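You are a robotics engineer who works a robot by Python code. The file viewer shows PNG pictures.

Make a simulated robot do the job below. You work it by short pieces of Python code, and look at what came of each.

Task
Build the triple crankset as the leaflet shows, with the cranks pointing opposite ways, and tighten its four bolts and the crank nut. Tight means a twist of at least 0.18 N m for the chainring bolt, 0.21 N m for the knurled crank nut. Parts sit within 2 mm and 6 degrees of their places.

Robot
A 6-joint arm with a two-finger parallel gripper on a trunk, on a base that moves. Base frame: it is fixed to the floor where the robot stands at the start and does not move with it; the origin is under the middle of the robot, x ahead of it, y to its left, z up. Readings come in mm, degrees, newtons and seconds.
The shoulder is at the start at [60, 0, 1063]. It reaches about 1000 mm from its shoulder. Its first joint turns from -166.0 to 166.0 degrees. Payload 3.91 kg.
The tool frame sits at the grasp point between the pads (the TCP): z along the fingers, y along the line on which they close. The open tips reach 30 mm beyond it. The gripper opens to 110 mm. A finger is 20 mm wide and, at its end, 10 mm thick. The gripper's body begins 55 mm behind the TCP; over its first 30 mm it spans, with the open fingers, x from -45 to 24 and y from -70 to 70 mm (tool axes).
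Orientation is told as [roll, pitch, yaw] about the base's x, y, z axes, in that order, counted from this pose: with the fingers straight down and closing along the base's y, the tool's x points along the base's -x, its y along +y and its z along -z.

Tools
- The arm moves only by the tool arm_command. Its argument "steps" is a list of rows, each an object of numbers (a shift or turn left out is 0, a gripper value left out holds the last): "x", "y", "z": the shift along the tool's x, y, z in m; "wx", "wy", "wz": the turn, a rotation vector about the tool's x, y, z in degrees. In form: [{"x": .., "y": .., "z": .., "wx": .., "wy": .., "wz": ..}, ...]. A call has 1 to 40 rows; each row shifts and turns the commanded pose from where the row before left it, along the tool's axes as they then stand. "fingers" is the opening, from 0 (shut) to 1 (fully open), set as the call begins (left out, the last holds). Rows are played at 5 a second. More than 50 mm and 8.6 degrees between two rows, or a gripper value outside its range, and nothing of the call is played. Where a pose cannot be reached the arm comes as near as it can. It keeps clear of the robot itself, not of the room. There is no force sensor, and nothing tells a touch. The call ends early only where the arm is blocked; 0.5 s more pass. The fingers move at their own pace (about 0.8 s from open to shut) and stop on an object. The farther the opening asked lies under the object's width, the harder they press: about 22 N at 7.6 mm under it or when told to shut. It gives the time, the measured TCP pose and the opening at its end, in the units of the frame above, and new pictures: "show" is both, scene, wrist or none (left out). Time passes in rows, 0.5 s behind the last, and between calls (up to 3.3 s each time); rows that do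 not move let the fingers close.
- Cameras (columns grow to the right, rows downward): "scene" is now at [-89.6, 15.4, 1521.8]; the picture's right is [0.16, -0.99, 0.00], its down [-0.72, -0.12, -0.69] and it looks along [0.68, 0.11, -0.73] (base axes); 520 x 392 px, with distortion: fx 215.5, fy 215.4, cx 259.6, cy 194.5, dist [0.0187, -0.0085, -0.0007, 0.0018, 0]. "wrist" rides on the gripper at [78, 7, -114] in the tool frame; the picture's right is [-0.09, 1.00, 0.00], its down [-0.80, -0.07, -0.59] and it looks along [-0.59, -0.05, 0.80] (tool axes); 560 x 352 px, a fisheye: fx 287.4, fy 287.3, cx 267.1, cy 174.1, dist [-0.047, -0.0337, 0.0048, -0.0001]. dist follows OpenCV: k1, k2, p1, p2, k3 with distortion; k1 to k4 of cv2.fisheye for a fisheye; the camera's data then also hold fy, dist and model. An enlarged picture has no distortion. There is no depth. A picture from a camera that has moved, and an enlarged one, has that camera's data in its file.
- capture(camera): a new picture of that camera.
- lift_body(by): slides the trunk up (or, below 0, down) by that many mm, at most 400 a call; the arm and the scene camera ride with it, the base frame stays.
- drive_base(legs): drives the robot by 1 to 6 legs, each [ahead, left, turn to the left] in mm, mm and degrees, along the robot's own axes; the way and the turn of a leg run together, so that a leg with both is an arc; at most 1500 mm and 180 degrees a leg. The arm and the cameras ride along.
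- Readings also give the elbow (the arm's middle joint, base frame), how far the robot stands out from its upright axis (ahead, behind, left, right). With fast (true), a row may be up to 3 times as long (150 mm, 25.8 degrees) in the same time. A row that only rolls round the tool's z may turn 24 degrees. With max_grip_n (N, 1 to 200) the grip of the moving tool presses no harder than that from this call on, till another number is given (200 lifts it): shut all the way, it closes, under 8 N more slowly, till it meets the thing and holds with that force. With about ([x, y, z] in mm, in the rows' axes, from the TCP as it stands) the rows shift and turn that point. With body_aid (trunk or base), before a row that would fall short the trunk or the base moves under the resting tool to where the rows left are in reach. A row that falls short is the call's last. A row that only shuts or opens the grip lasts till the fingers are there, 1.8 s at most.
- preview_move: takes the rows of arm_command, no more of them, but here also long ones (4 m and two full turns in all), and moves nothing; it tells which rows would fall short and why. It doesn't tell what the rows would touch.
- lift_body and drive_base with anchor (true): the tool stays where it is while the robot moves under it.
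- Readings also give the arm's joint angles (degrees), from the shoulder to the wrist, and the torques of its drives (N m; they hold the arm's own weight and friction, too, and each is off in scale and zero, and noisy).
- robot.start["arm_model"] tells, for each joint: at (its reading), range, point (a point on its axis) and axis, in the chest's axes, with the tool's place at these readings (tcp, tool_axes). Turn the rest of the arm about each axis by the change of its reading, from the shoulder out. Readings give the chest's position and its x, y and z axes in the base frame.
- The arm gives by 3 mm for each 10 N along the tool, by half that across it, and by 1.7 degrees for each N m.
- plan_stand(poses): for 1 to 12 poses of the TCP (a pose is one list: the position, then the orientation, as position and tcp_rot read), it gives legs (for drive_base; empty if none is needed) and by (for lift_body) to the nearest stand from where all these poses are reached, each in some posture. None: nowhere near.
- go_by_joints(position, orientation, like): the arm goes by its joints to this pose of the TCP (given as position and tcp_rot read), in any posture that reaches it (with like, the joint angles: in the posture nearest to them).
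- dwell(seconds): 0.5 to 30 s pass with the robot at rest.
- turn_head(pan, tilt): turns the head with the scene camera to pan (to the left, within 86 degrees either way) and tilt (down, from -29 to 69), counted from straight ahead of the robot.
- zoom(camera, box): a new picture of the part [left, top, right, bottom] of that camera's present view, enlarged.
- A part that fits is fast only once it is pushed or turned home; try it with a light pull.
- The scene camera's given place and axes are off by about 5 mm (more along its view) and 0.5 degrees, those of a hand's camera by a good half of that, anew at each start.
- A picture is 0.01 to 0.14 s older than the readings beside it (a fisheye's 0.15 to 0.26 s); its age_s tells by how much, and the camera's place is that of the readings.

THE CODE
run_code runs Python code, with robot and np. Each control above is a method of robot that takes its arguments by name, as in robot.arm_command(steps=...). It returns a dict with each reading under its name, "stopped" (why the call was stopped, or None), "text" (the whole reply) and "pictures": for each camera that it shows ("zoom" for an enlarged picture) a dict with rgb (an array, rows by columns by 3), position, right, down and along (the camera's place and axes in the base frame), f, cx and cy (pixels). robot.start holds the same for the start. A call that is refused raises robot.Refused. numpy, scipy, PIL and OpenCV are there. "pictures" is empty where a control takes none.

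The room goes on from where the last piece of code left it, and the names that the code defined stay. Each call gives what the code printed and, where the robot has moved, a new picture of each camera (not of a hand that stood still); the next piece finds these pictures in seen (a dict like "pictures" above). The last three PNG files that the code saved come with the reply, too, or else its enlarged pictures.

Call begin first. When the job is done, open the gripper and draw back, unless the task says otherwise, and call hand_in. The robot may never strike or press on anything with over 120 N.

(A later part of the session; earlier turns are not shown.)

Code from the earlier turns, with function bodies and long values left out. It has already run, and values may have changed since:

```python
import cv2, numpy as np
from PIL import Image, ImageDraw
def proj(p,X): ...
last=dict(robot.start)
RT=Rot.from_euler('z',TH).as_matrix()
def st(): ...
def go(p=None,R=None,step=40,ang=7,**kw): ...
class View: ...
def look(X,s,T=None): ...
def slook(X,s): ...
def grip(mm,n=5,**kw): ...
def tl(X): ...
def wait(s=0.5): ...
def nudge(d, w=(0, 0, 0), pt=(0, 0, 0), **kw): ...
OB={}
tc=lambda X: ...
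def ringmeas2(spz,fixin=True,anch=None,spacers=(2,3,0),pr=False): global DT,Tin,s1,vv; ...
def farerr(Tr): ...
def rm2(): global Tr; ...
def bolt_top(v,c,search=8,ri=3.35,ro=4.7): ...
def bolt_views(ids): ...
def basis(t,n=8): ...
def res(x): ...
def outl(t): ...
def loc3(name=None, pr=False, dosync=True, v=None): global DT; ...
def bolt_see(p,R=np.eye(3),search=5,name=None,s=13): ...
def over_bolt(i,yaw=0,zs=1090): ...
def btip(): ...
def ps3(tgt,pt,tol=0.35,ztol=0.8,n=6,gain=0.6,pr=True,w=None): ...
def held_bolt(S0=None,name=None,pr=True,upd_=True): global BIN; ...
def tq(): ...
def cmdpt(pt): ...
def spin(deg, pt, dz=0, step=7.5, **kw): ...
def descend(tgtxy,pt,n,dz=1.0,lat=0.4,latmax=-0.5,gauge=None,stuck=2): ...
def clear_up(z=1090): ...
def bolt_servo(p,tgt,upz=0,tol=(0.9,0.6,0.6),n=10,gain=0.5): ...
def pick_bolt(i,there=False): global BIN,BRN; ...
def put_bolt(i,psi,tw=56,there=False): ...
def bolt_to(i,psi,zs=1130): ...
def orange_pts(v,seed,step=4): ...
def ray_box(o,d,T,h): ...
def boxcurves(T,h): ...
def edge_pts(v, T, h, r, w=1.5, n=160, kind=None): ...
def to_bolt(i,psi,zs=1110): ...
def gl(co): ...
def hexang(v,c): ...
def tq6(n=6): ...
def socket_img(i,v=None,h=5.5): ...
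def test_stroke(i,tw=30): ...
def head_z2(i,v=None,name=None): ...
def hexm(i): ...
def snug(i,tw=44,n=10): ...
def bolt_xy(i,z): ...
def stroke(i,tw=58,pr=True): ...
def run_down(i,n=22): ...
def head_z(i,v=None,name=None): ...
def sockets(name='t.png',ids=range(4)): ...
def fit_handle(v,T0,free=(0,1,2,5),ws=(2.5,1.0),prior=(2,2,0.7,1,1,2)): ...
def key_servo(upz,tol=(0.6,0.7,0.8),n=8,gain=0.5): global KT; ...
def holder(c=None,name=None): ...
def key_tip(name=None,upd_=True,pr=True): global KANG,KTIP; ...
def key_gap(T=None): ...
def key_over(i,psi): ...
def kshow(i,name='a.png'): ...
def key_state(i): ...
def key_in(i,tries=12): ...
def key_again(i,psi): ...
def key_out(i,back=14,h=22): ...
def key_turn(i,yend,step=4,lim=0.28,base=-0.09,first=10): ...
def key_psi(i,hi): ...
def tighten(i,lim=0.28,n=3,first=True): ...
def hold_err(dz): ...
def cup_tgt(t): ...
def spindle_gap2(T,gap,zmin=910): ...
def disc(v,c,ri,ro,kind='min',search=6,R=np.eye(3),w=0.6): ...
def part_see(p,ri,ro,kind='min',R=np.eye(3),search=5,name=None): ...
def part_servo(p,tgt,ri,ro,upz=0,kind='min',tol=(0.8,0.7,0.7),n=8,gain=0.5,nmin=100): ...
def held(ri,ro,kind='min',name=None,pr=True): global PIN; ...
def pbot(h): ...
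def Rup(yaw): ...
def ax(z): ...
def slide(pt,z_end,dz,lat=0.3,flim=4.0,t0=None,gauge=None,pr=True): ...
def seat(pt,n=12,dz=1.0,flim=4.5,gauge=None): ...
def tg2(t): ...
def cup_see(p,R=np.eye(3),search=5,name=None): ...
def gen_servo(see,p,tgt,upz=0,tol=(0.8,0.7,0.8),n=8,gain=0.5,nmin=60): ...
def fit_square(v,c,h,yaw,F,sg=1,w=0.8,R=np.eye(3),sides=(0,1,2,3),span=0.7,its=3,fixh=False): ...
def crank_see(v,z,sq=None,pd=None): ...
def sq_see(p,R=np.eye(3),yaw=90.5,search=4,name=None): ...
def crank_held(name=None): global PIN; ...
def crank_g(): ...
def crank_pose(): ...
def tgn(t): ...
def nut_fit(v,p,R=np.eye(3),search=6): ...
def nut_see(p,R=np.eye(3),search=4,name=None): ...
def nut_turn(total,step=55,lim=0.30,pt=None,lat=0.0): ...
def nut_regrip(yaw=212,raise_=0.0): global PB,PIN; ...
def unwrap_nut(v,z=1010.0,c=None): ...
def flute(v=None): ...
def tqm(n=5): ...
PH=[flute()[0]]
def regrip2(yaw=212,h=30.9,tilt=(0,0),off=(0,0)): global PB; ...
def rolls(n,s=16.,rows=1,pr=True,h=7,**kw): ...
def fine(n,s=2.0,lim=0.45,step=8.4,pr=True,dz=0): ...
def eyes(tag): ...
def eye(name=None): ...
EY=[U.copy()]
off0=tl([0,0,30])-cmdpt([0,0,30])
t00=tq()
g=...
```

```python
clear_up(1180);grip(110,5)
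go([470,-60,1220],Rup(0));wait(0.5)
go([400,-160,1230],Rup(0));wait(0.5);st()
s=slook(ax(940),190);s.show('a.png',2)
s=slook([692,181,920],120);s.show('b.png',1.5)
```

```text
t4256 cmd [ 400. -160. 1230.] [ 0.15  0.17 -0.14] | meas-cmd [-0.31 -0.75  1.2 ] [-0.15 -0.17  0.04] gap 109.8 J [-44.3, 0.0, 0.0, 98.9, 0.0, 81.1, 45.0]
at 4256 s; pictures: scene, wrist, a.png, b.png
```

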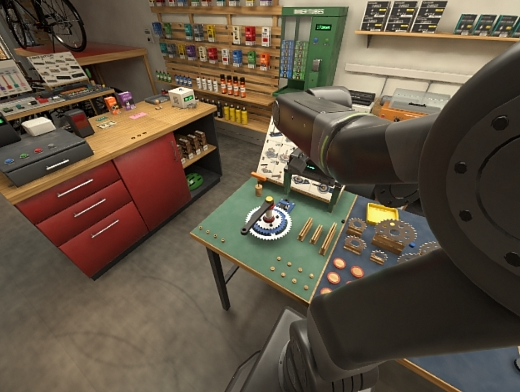

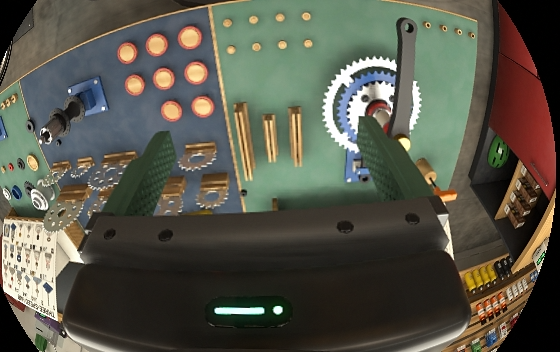

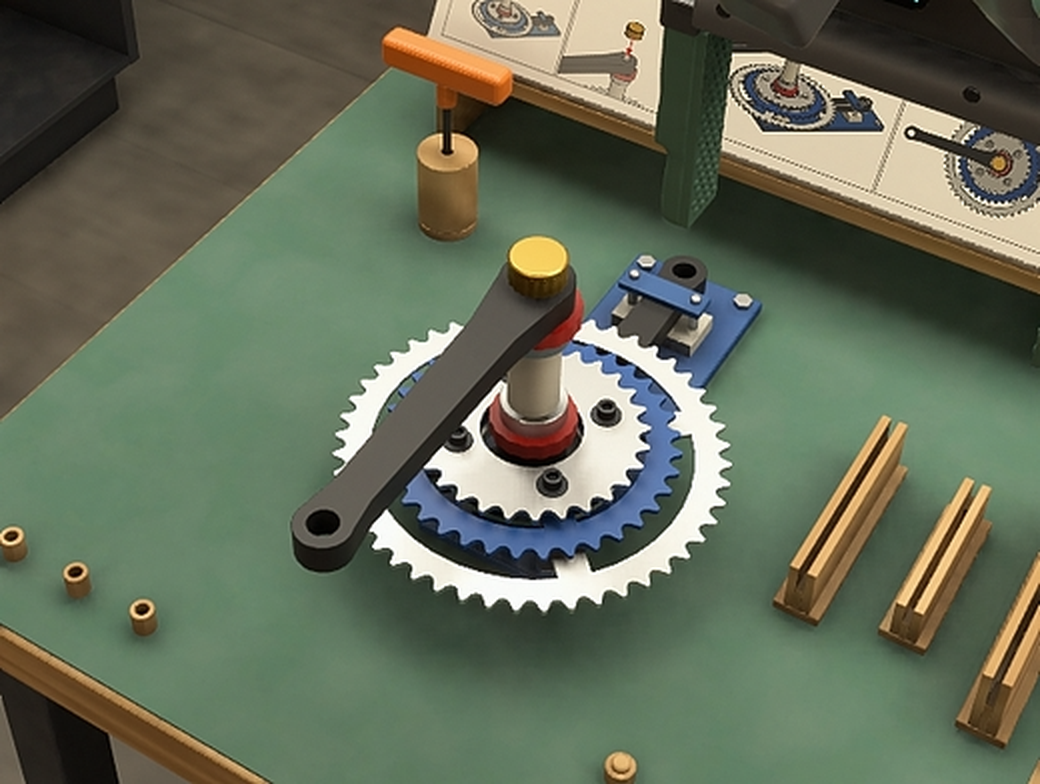

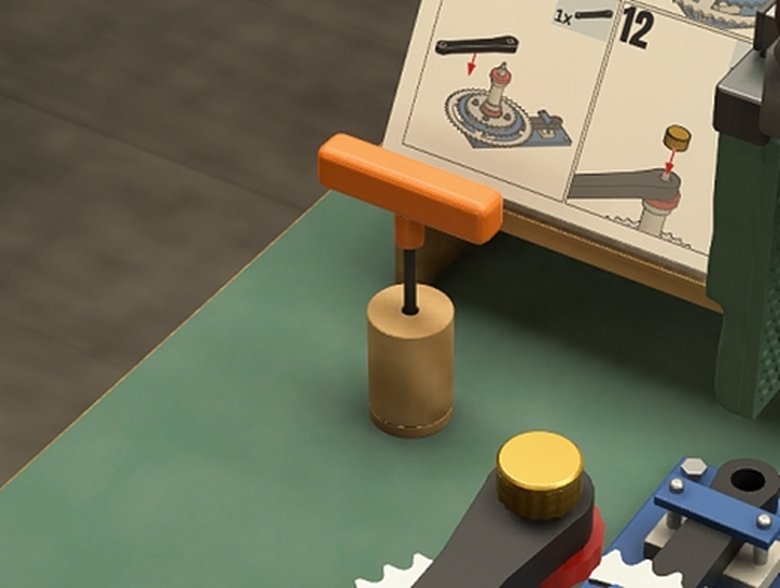

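```python
p0=robot.start['pictures']['scene'];Image.fromarray(p0['rgb']).resize((1300,980),Image.LANCZOS).save('a.png')
pc_=robot.capture(camera='wrist')['pictures']['wrist'];vw=View(pc_)
Xk=vw.onz(np.array([243.,192.]),855);print(Xk)
look(Xk,45).show('b.png',1.3)
q=proj(p0,RT@Xk);print(q)
x,y=int(q[0]),int(q[1]);Image.fromarray(p0['rgb'][max(0,y-30):y+30,max(0,x-40):x+40]).resize((800,600),Image.LANCZOS).save('c.png')
print({k:np.round(np.mean(v_,0)).tolist() for k,v_ in OB.items()})
```

```text
[ 729.44 -241.98  855.  ]
[248.98 161.9 ]
{'spr0': [610.0, -310.0, 881.0], 'spr1': [610.0, -403.0, 873.0], 'spr2': [610.0, -515.0, 898.0], 'spr3': [610.0, -631.0, 878.0], 'spr4': [610.0, -733.0, 887.0], 'spr5': [691.0, -293.0, 893.0], 'spr6': [691.0, -420.0, 919.0], 'spr7': [691.0, -564.0, 906.0], 'spr8': [691.0, -717.0, 925.0], 'hub': [450.0, -550.0, 913.0], 'tray': [855.0, -380.0, 864.0], 'gears': [708.0, -545.0, 860.0], 'leafL': [844.0, 28.0, 982.0], 'leafR': [845.0, -1017.0, 980.0], 'racks': [593.0, -179.0, 873.0], 'spindle': [529.0, 25.0, 963.0], 'key': [693.0, 181.0, 924.0], 'blackring': [447.0, -790.0, 856.0], 'crank': [445.0, 25.0, 1002.0]}
at 4256 s; pictures: a.png, b.png, c.png
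```

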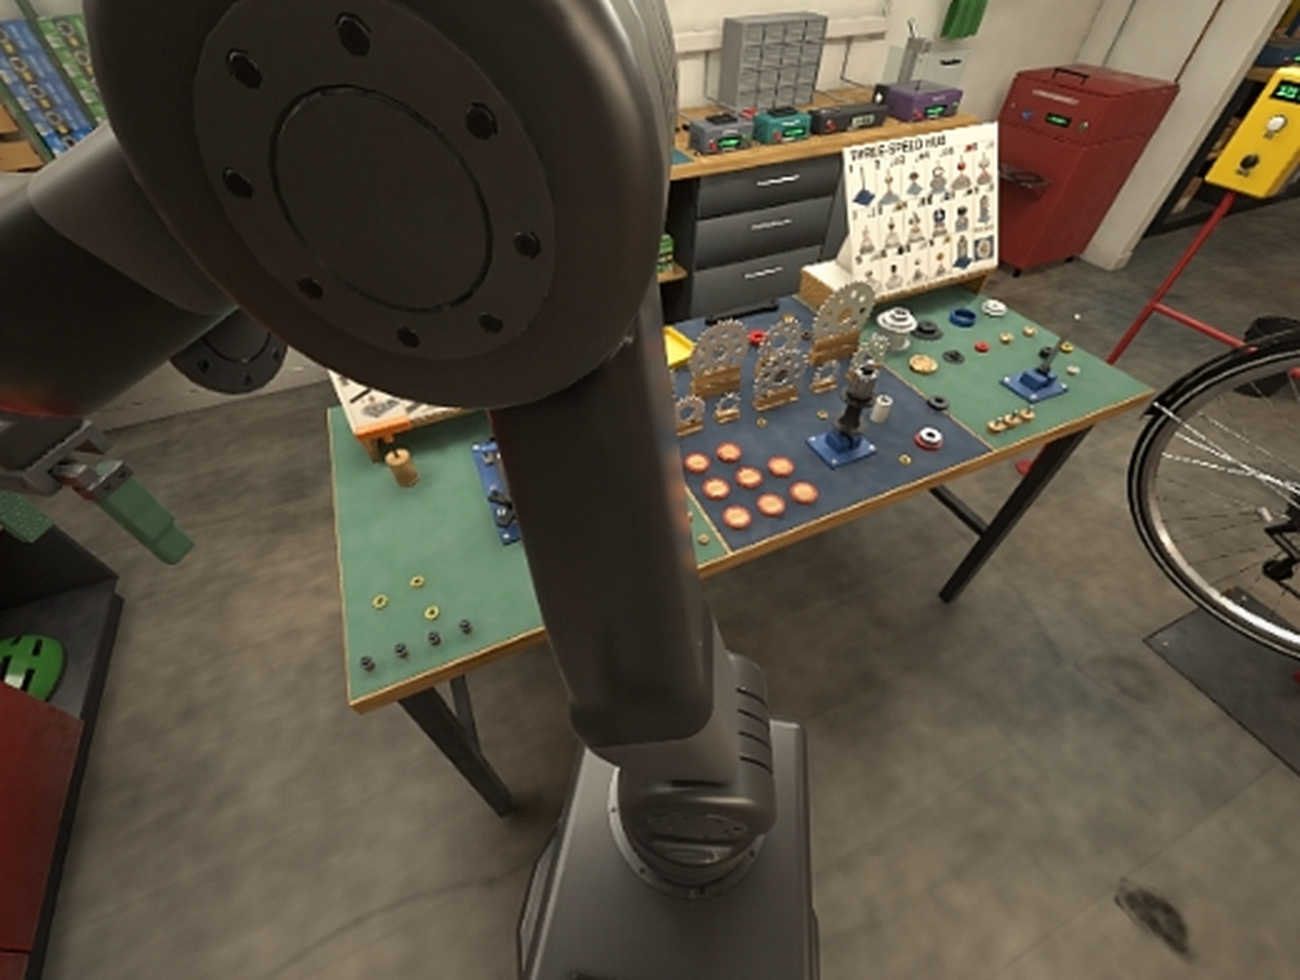

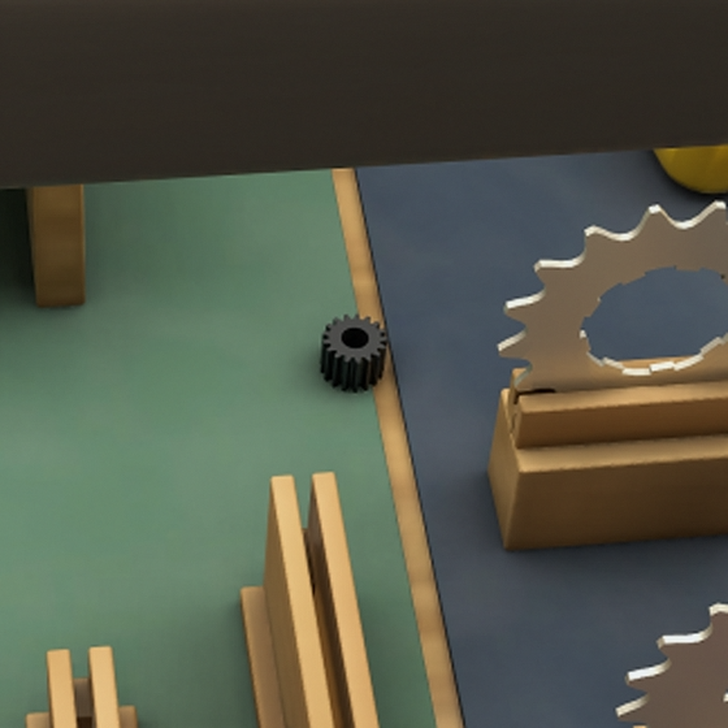

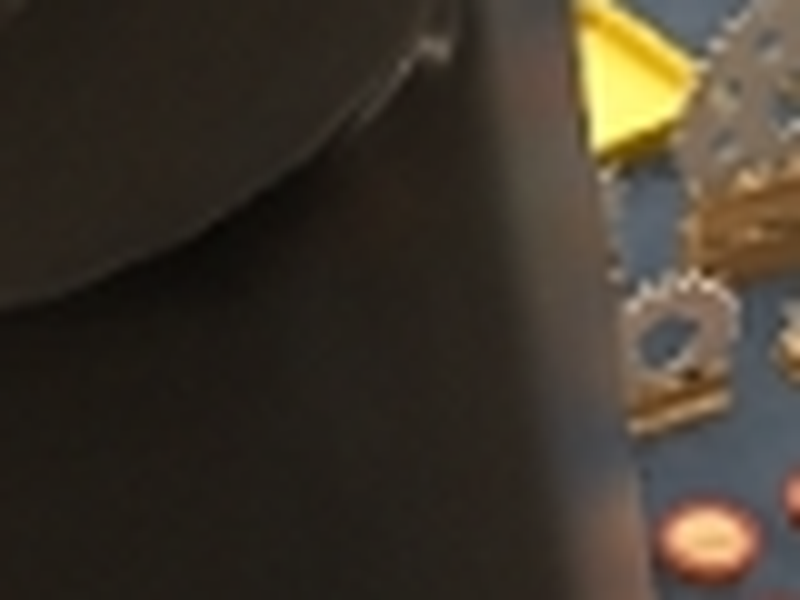

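Request:
hand_in()

```text
Handed in.
```

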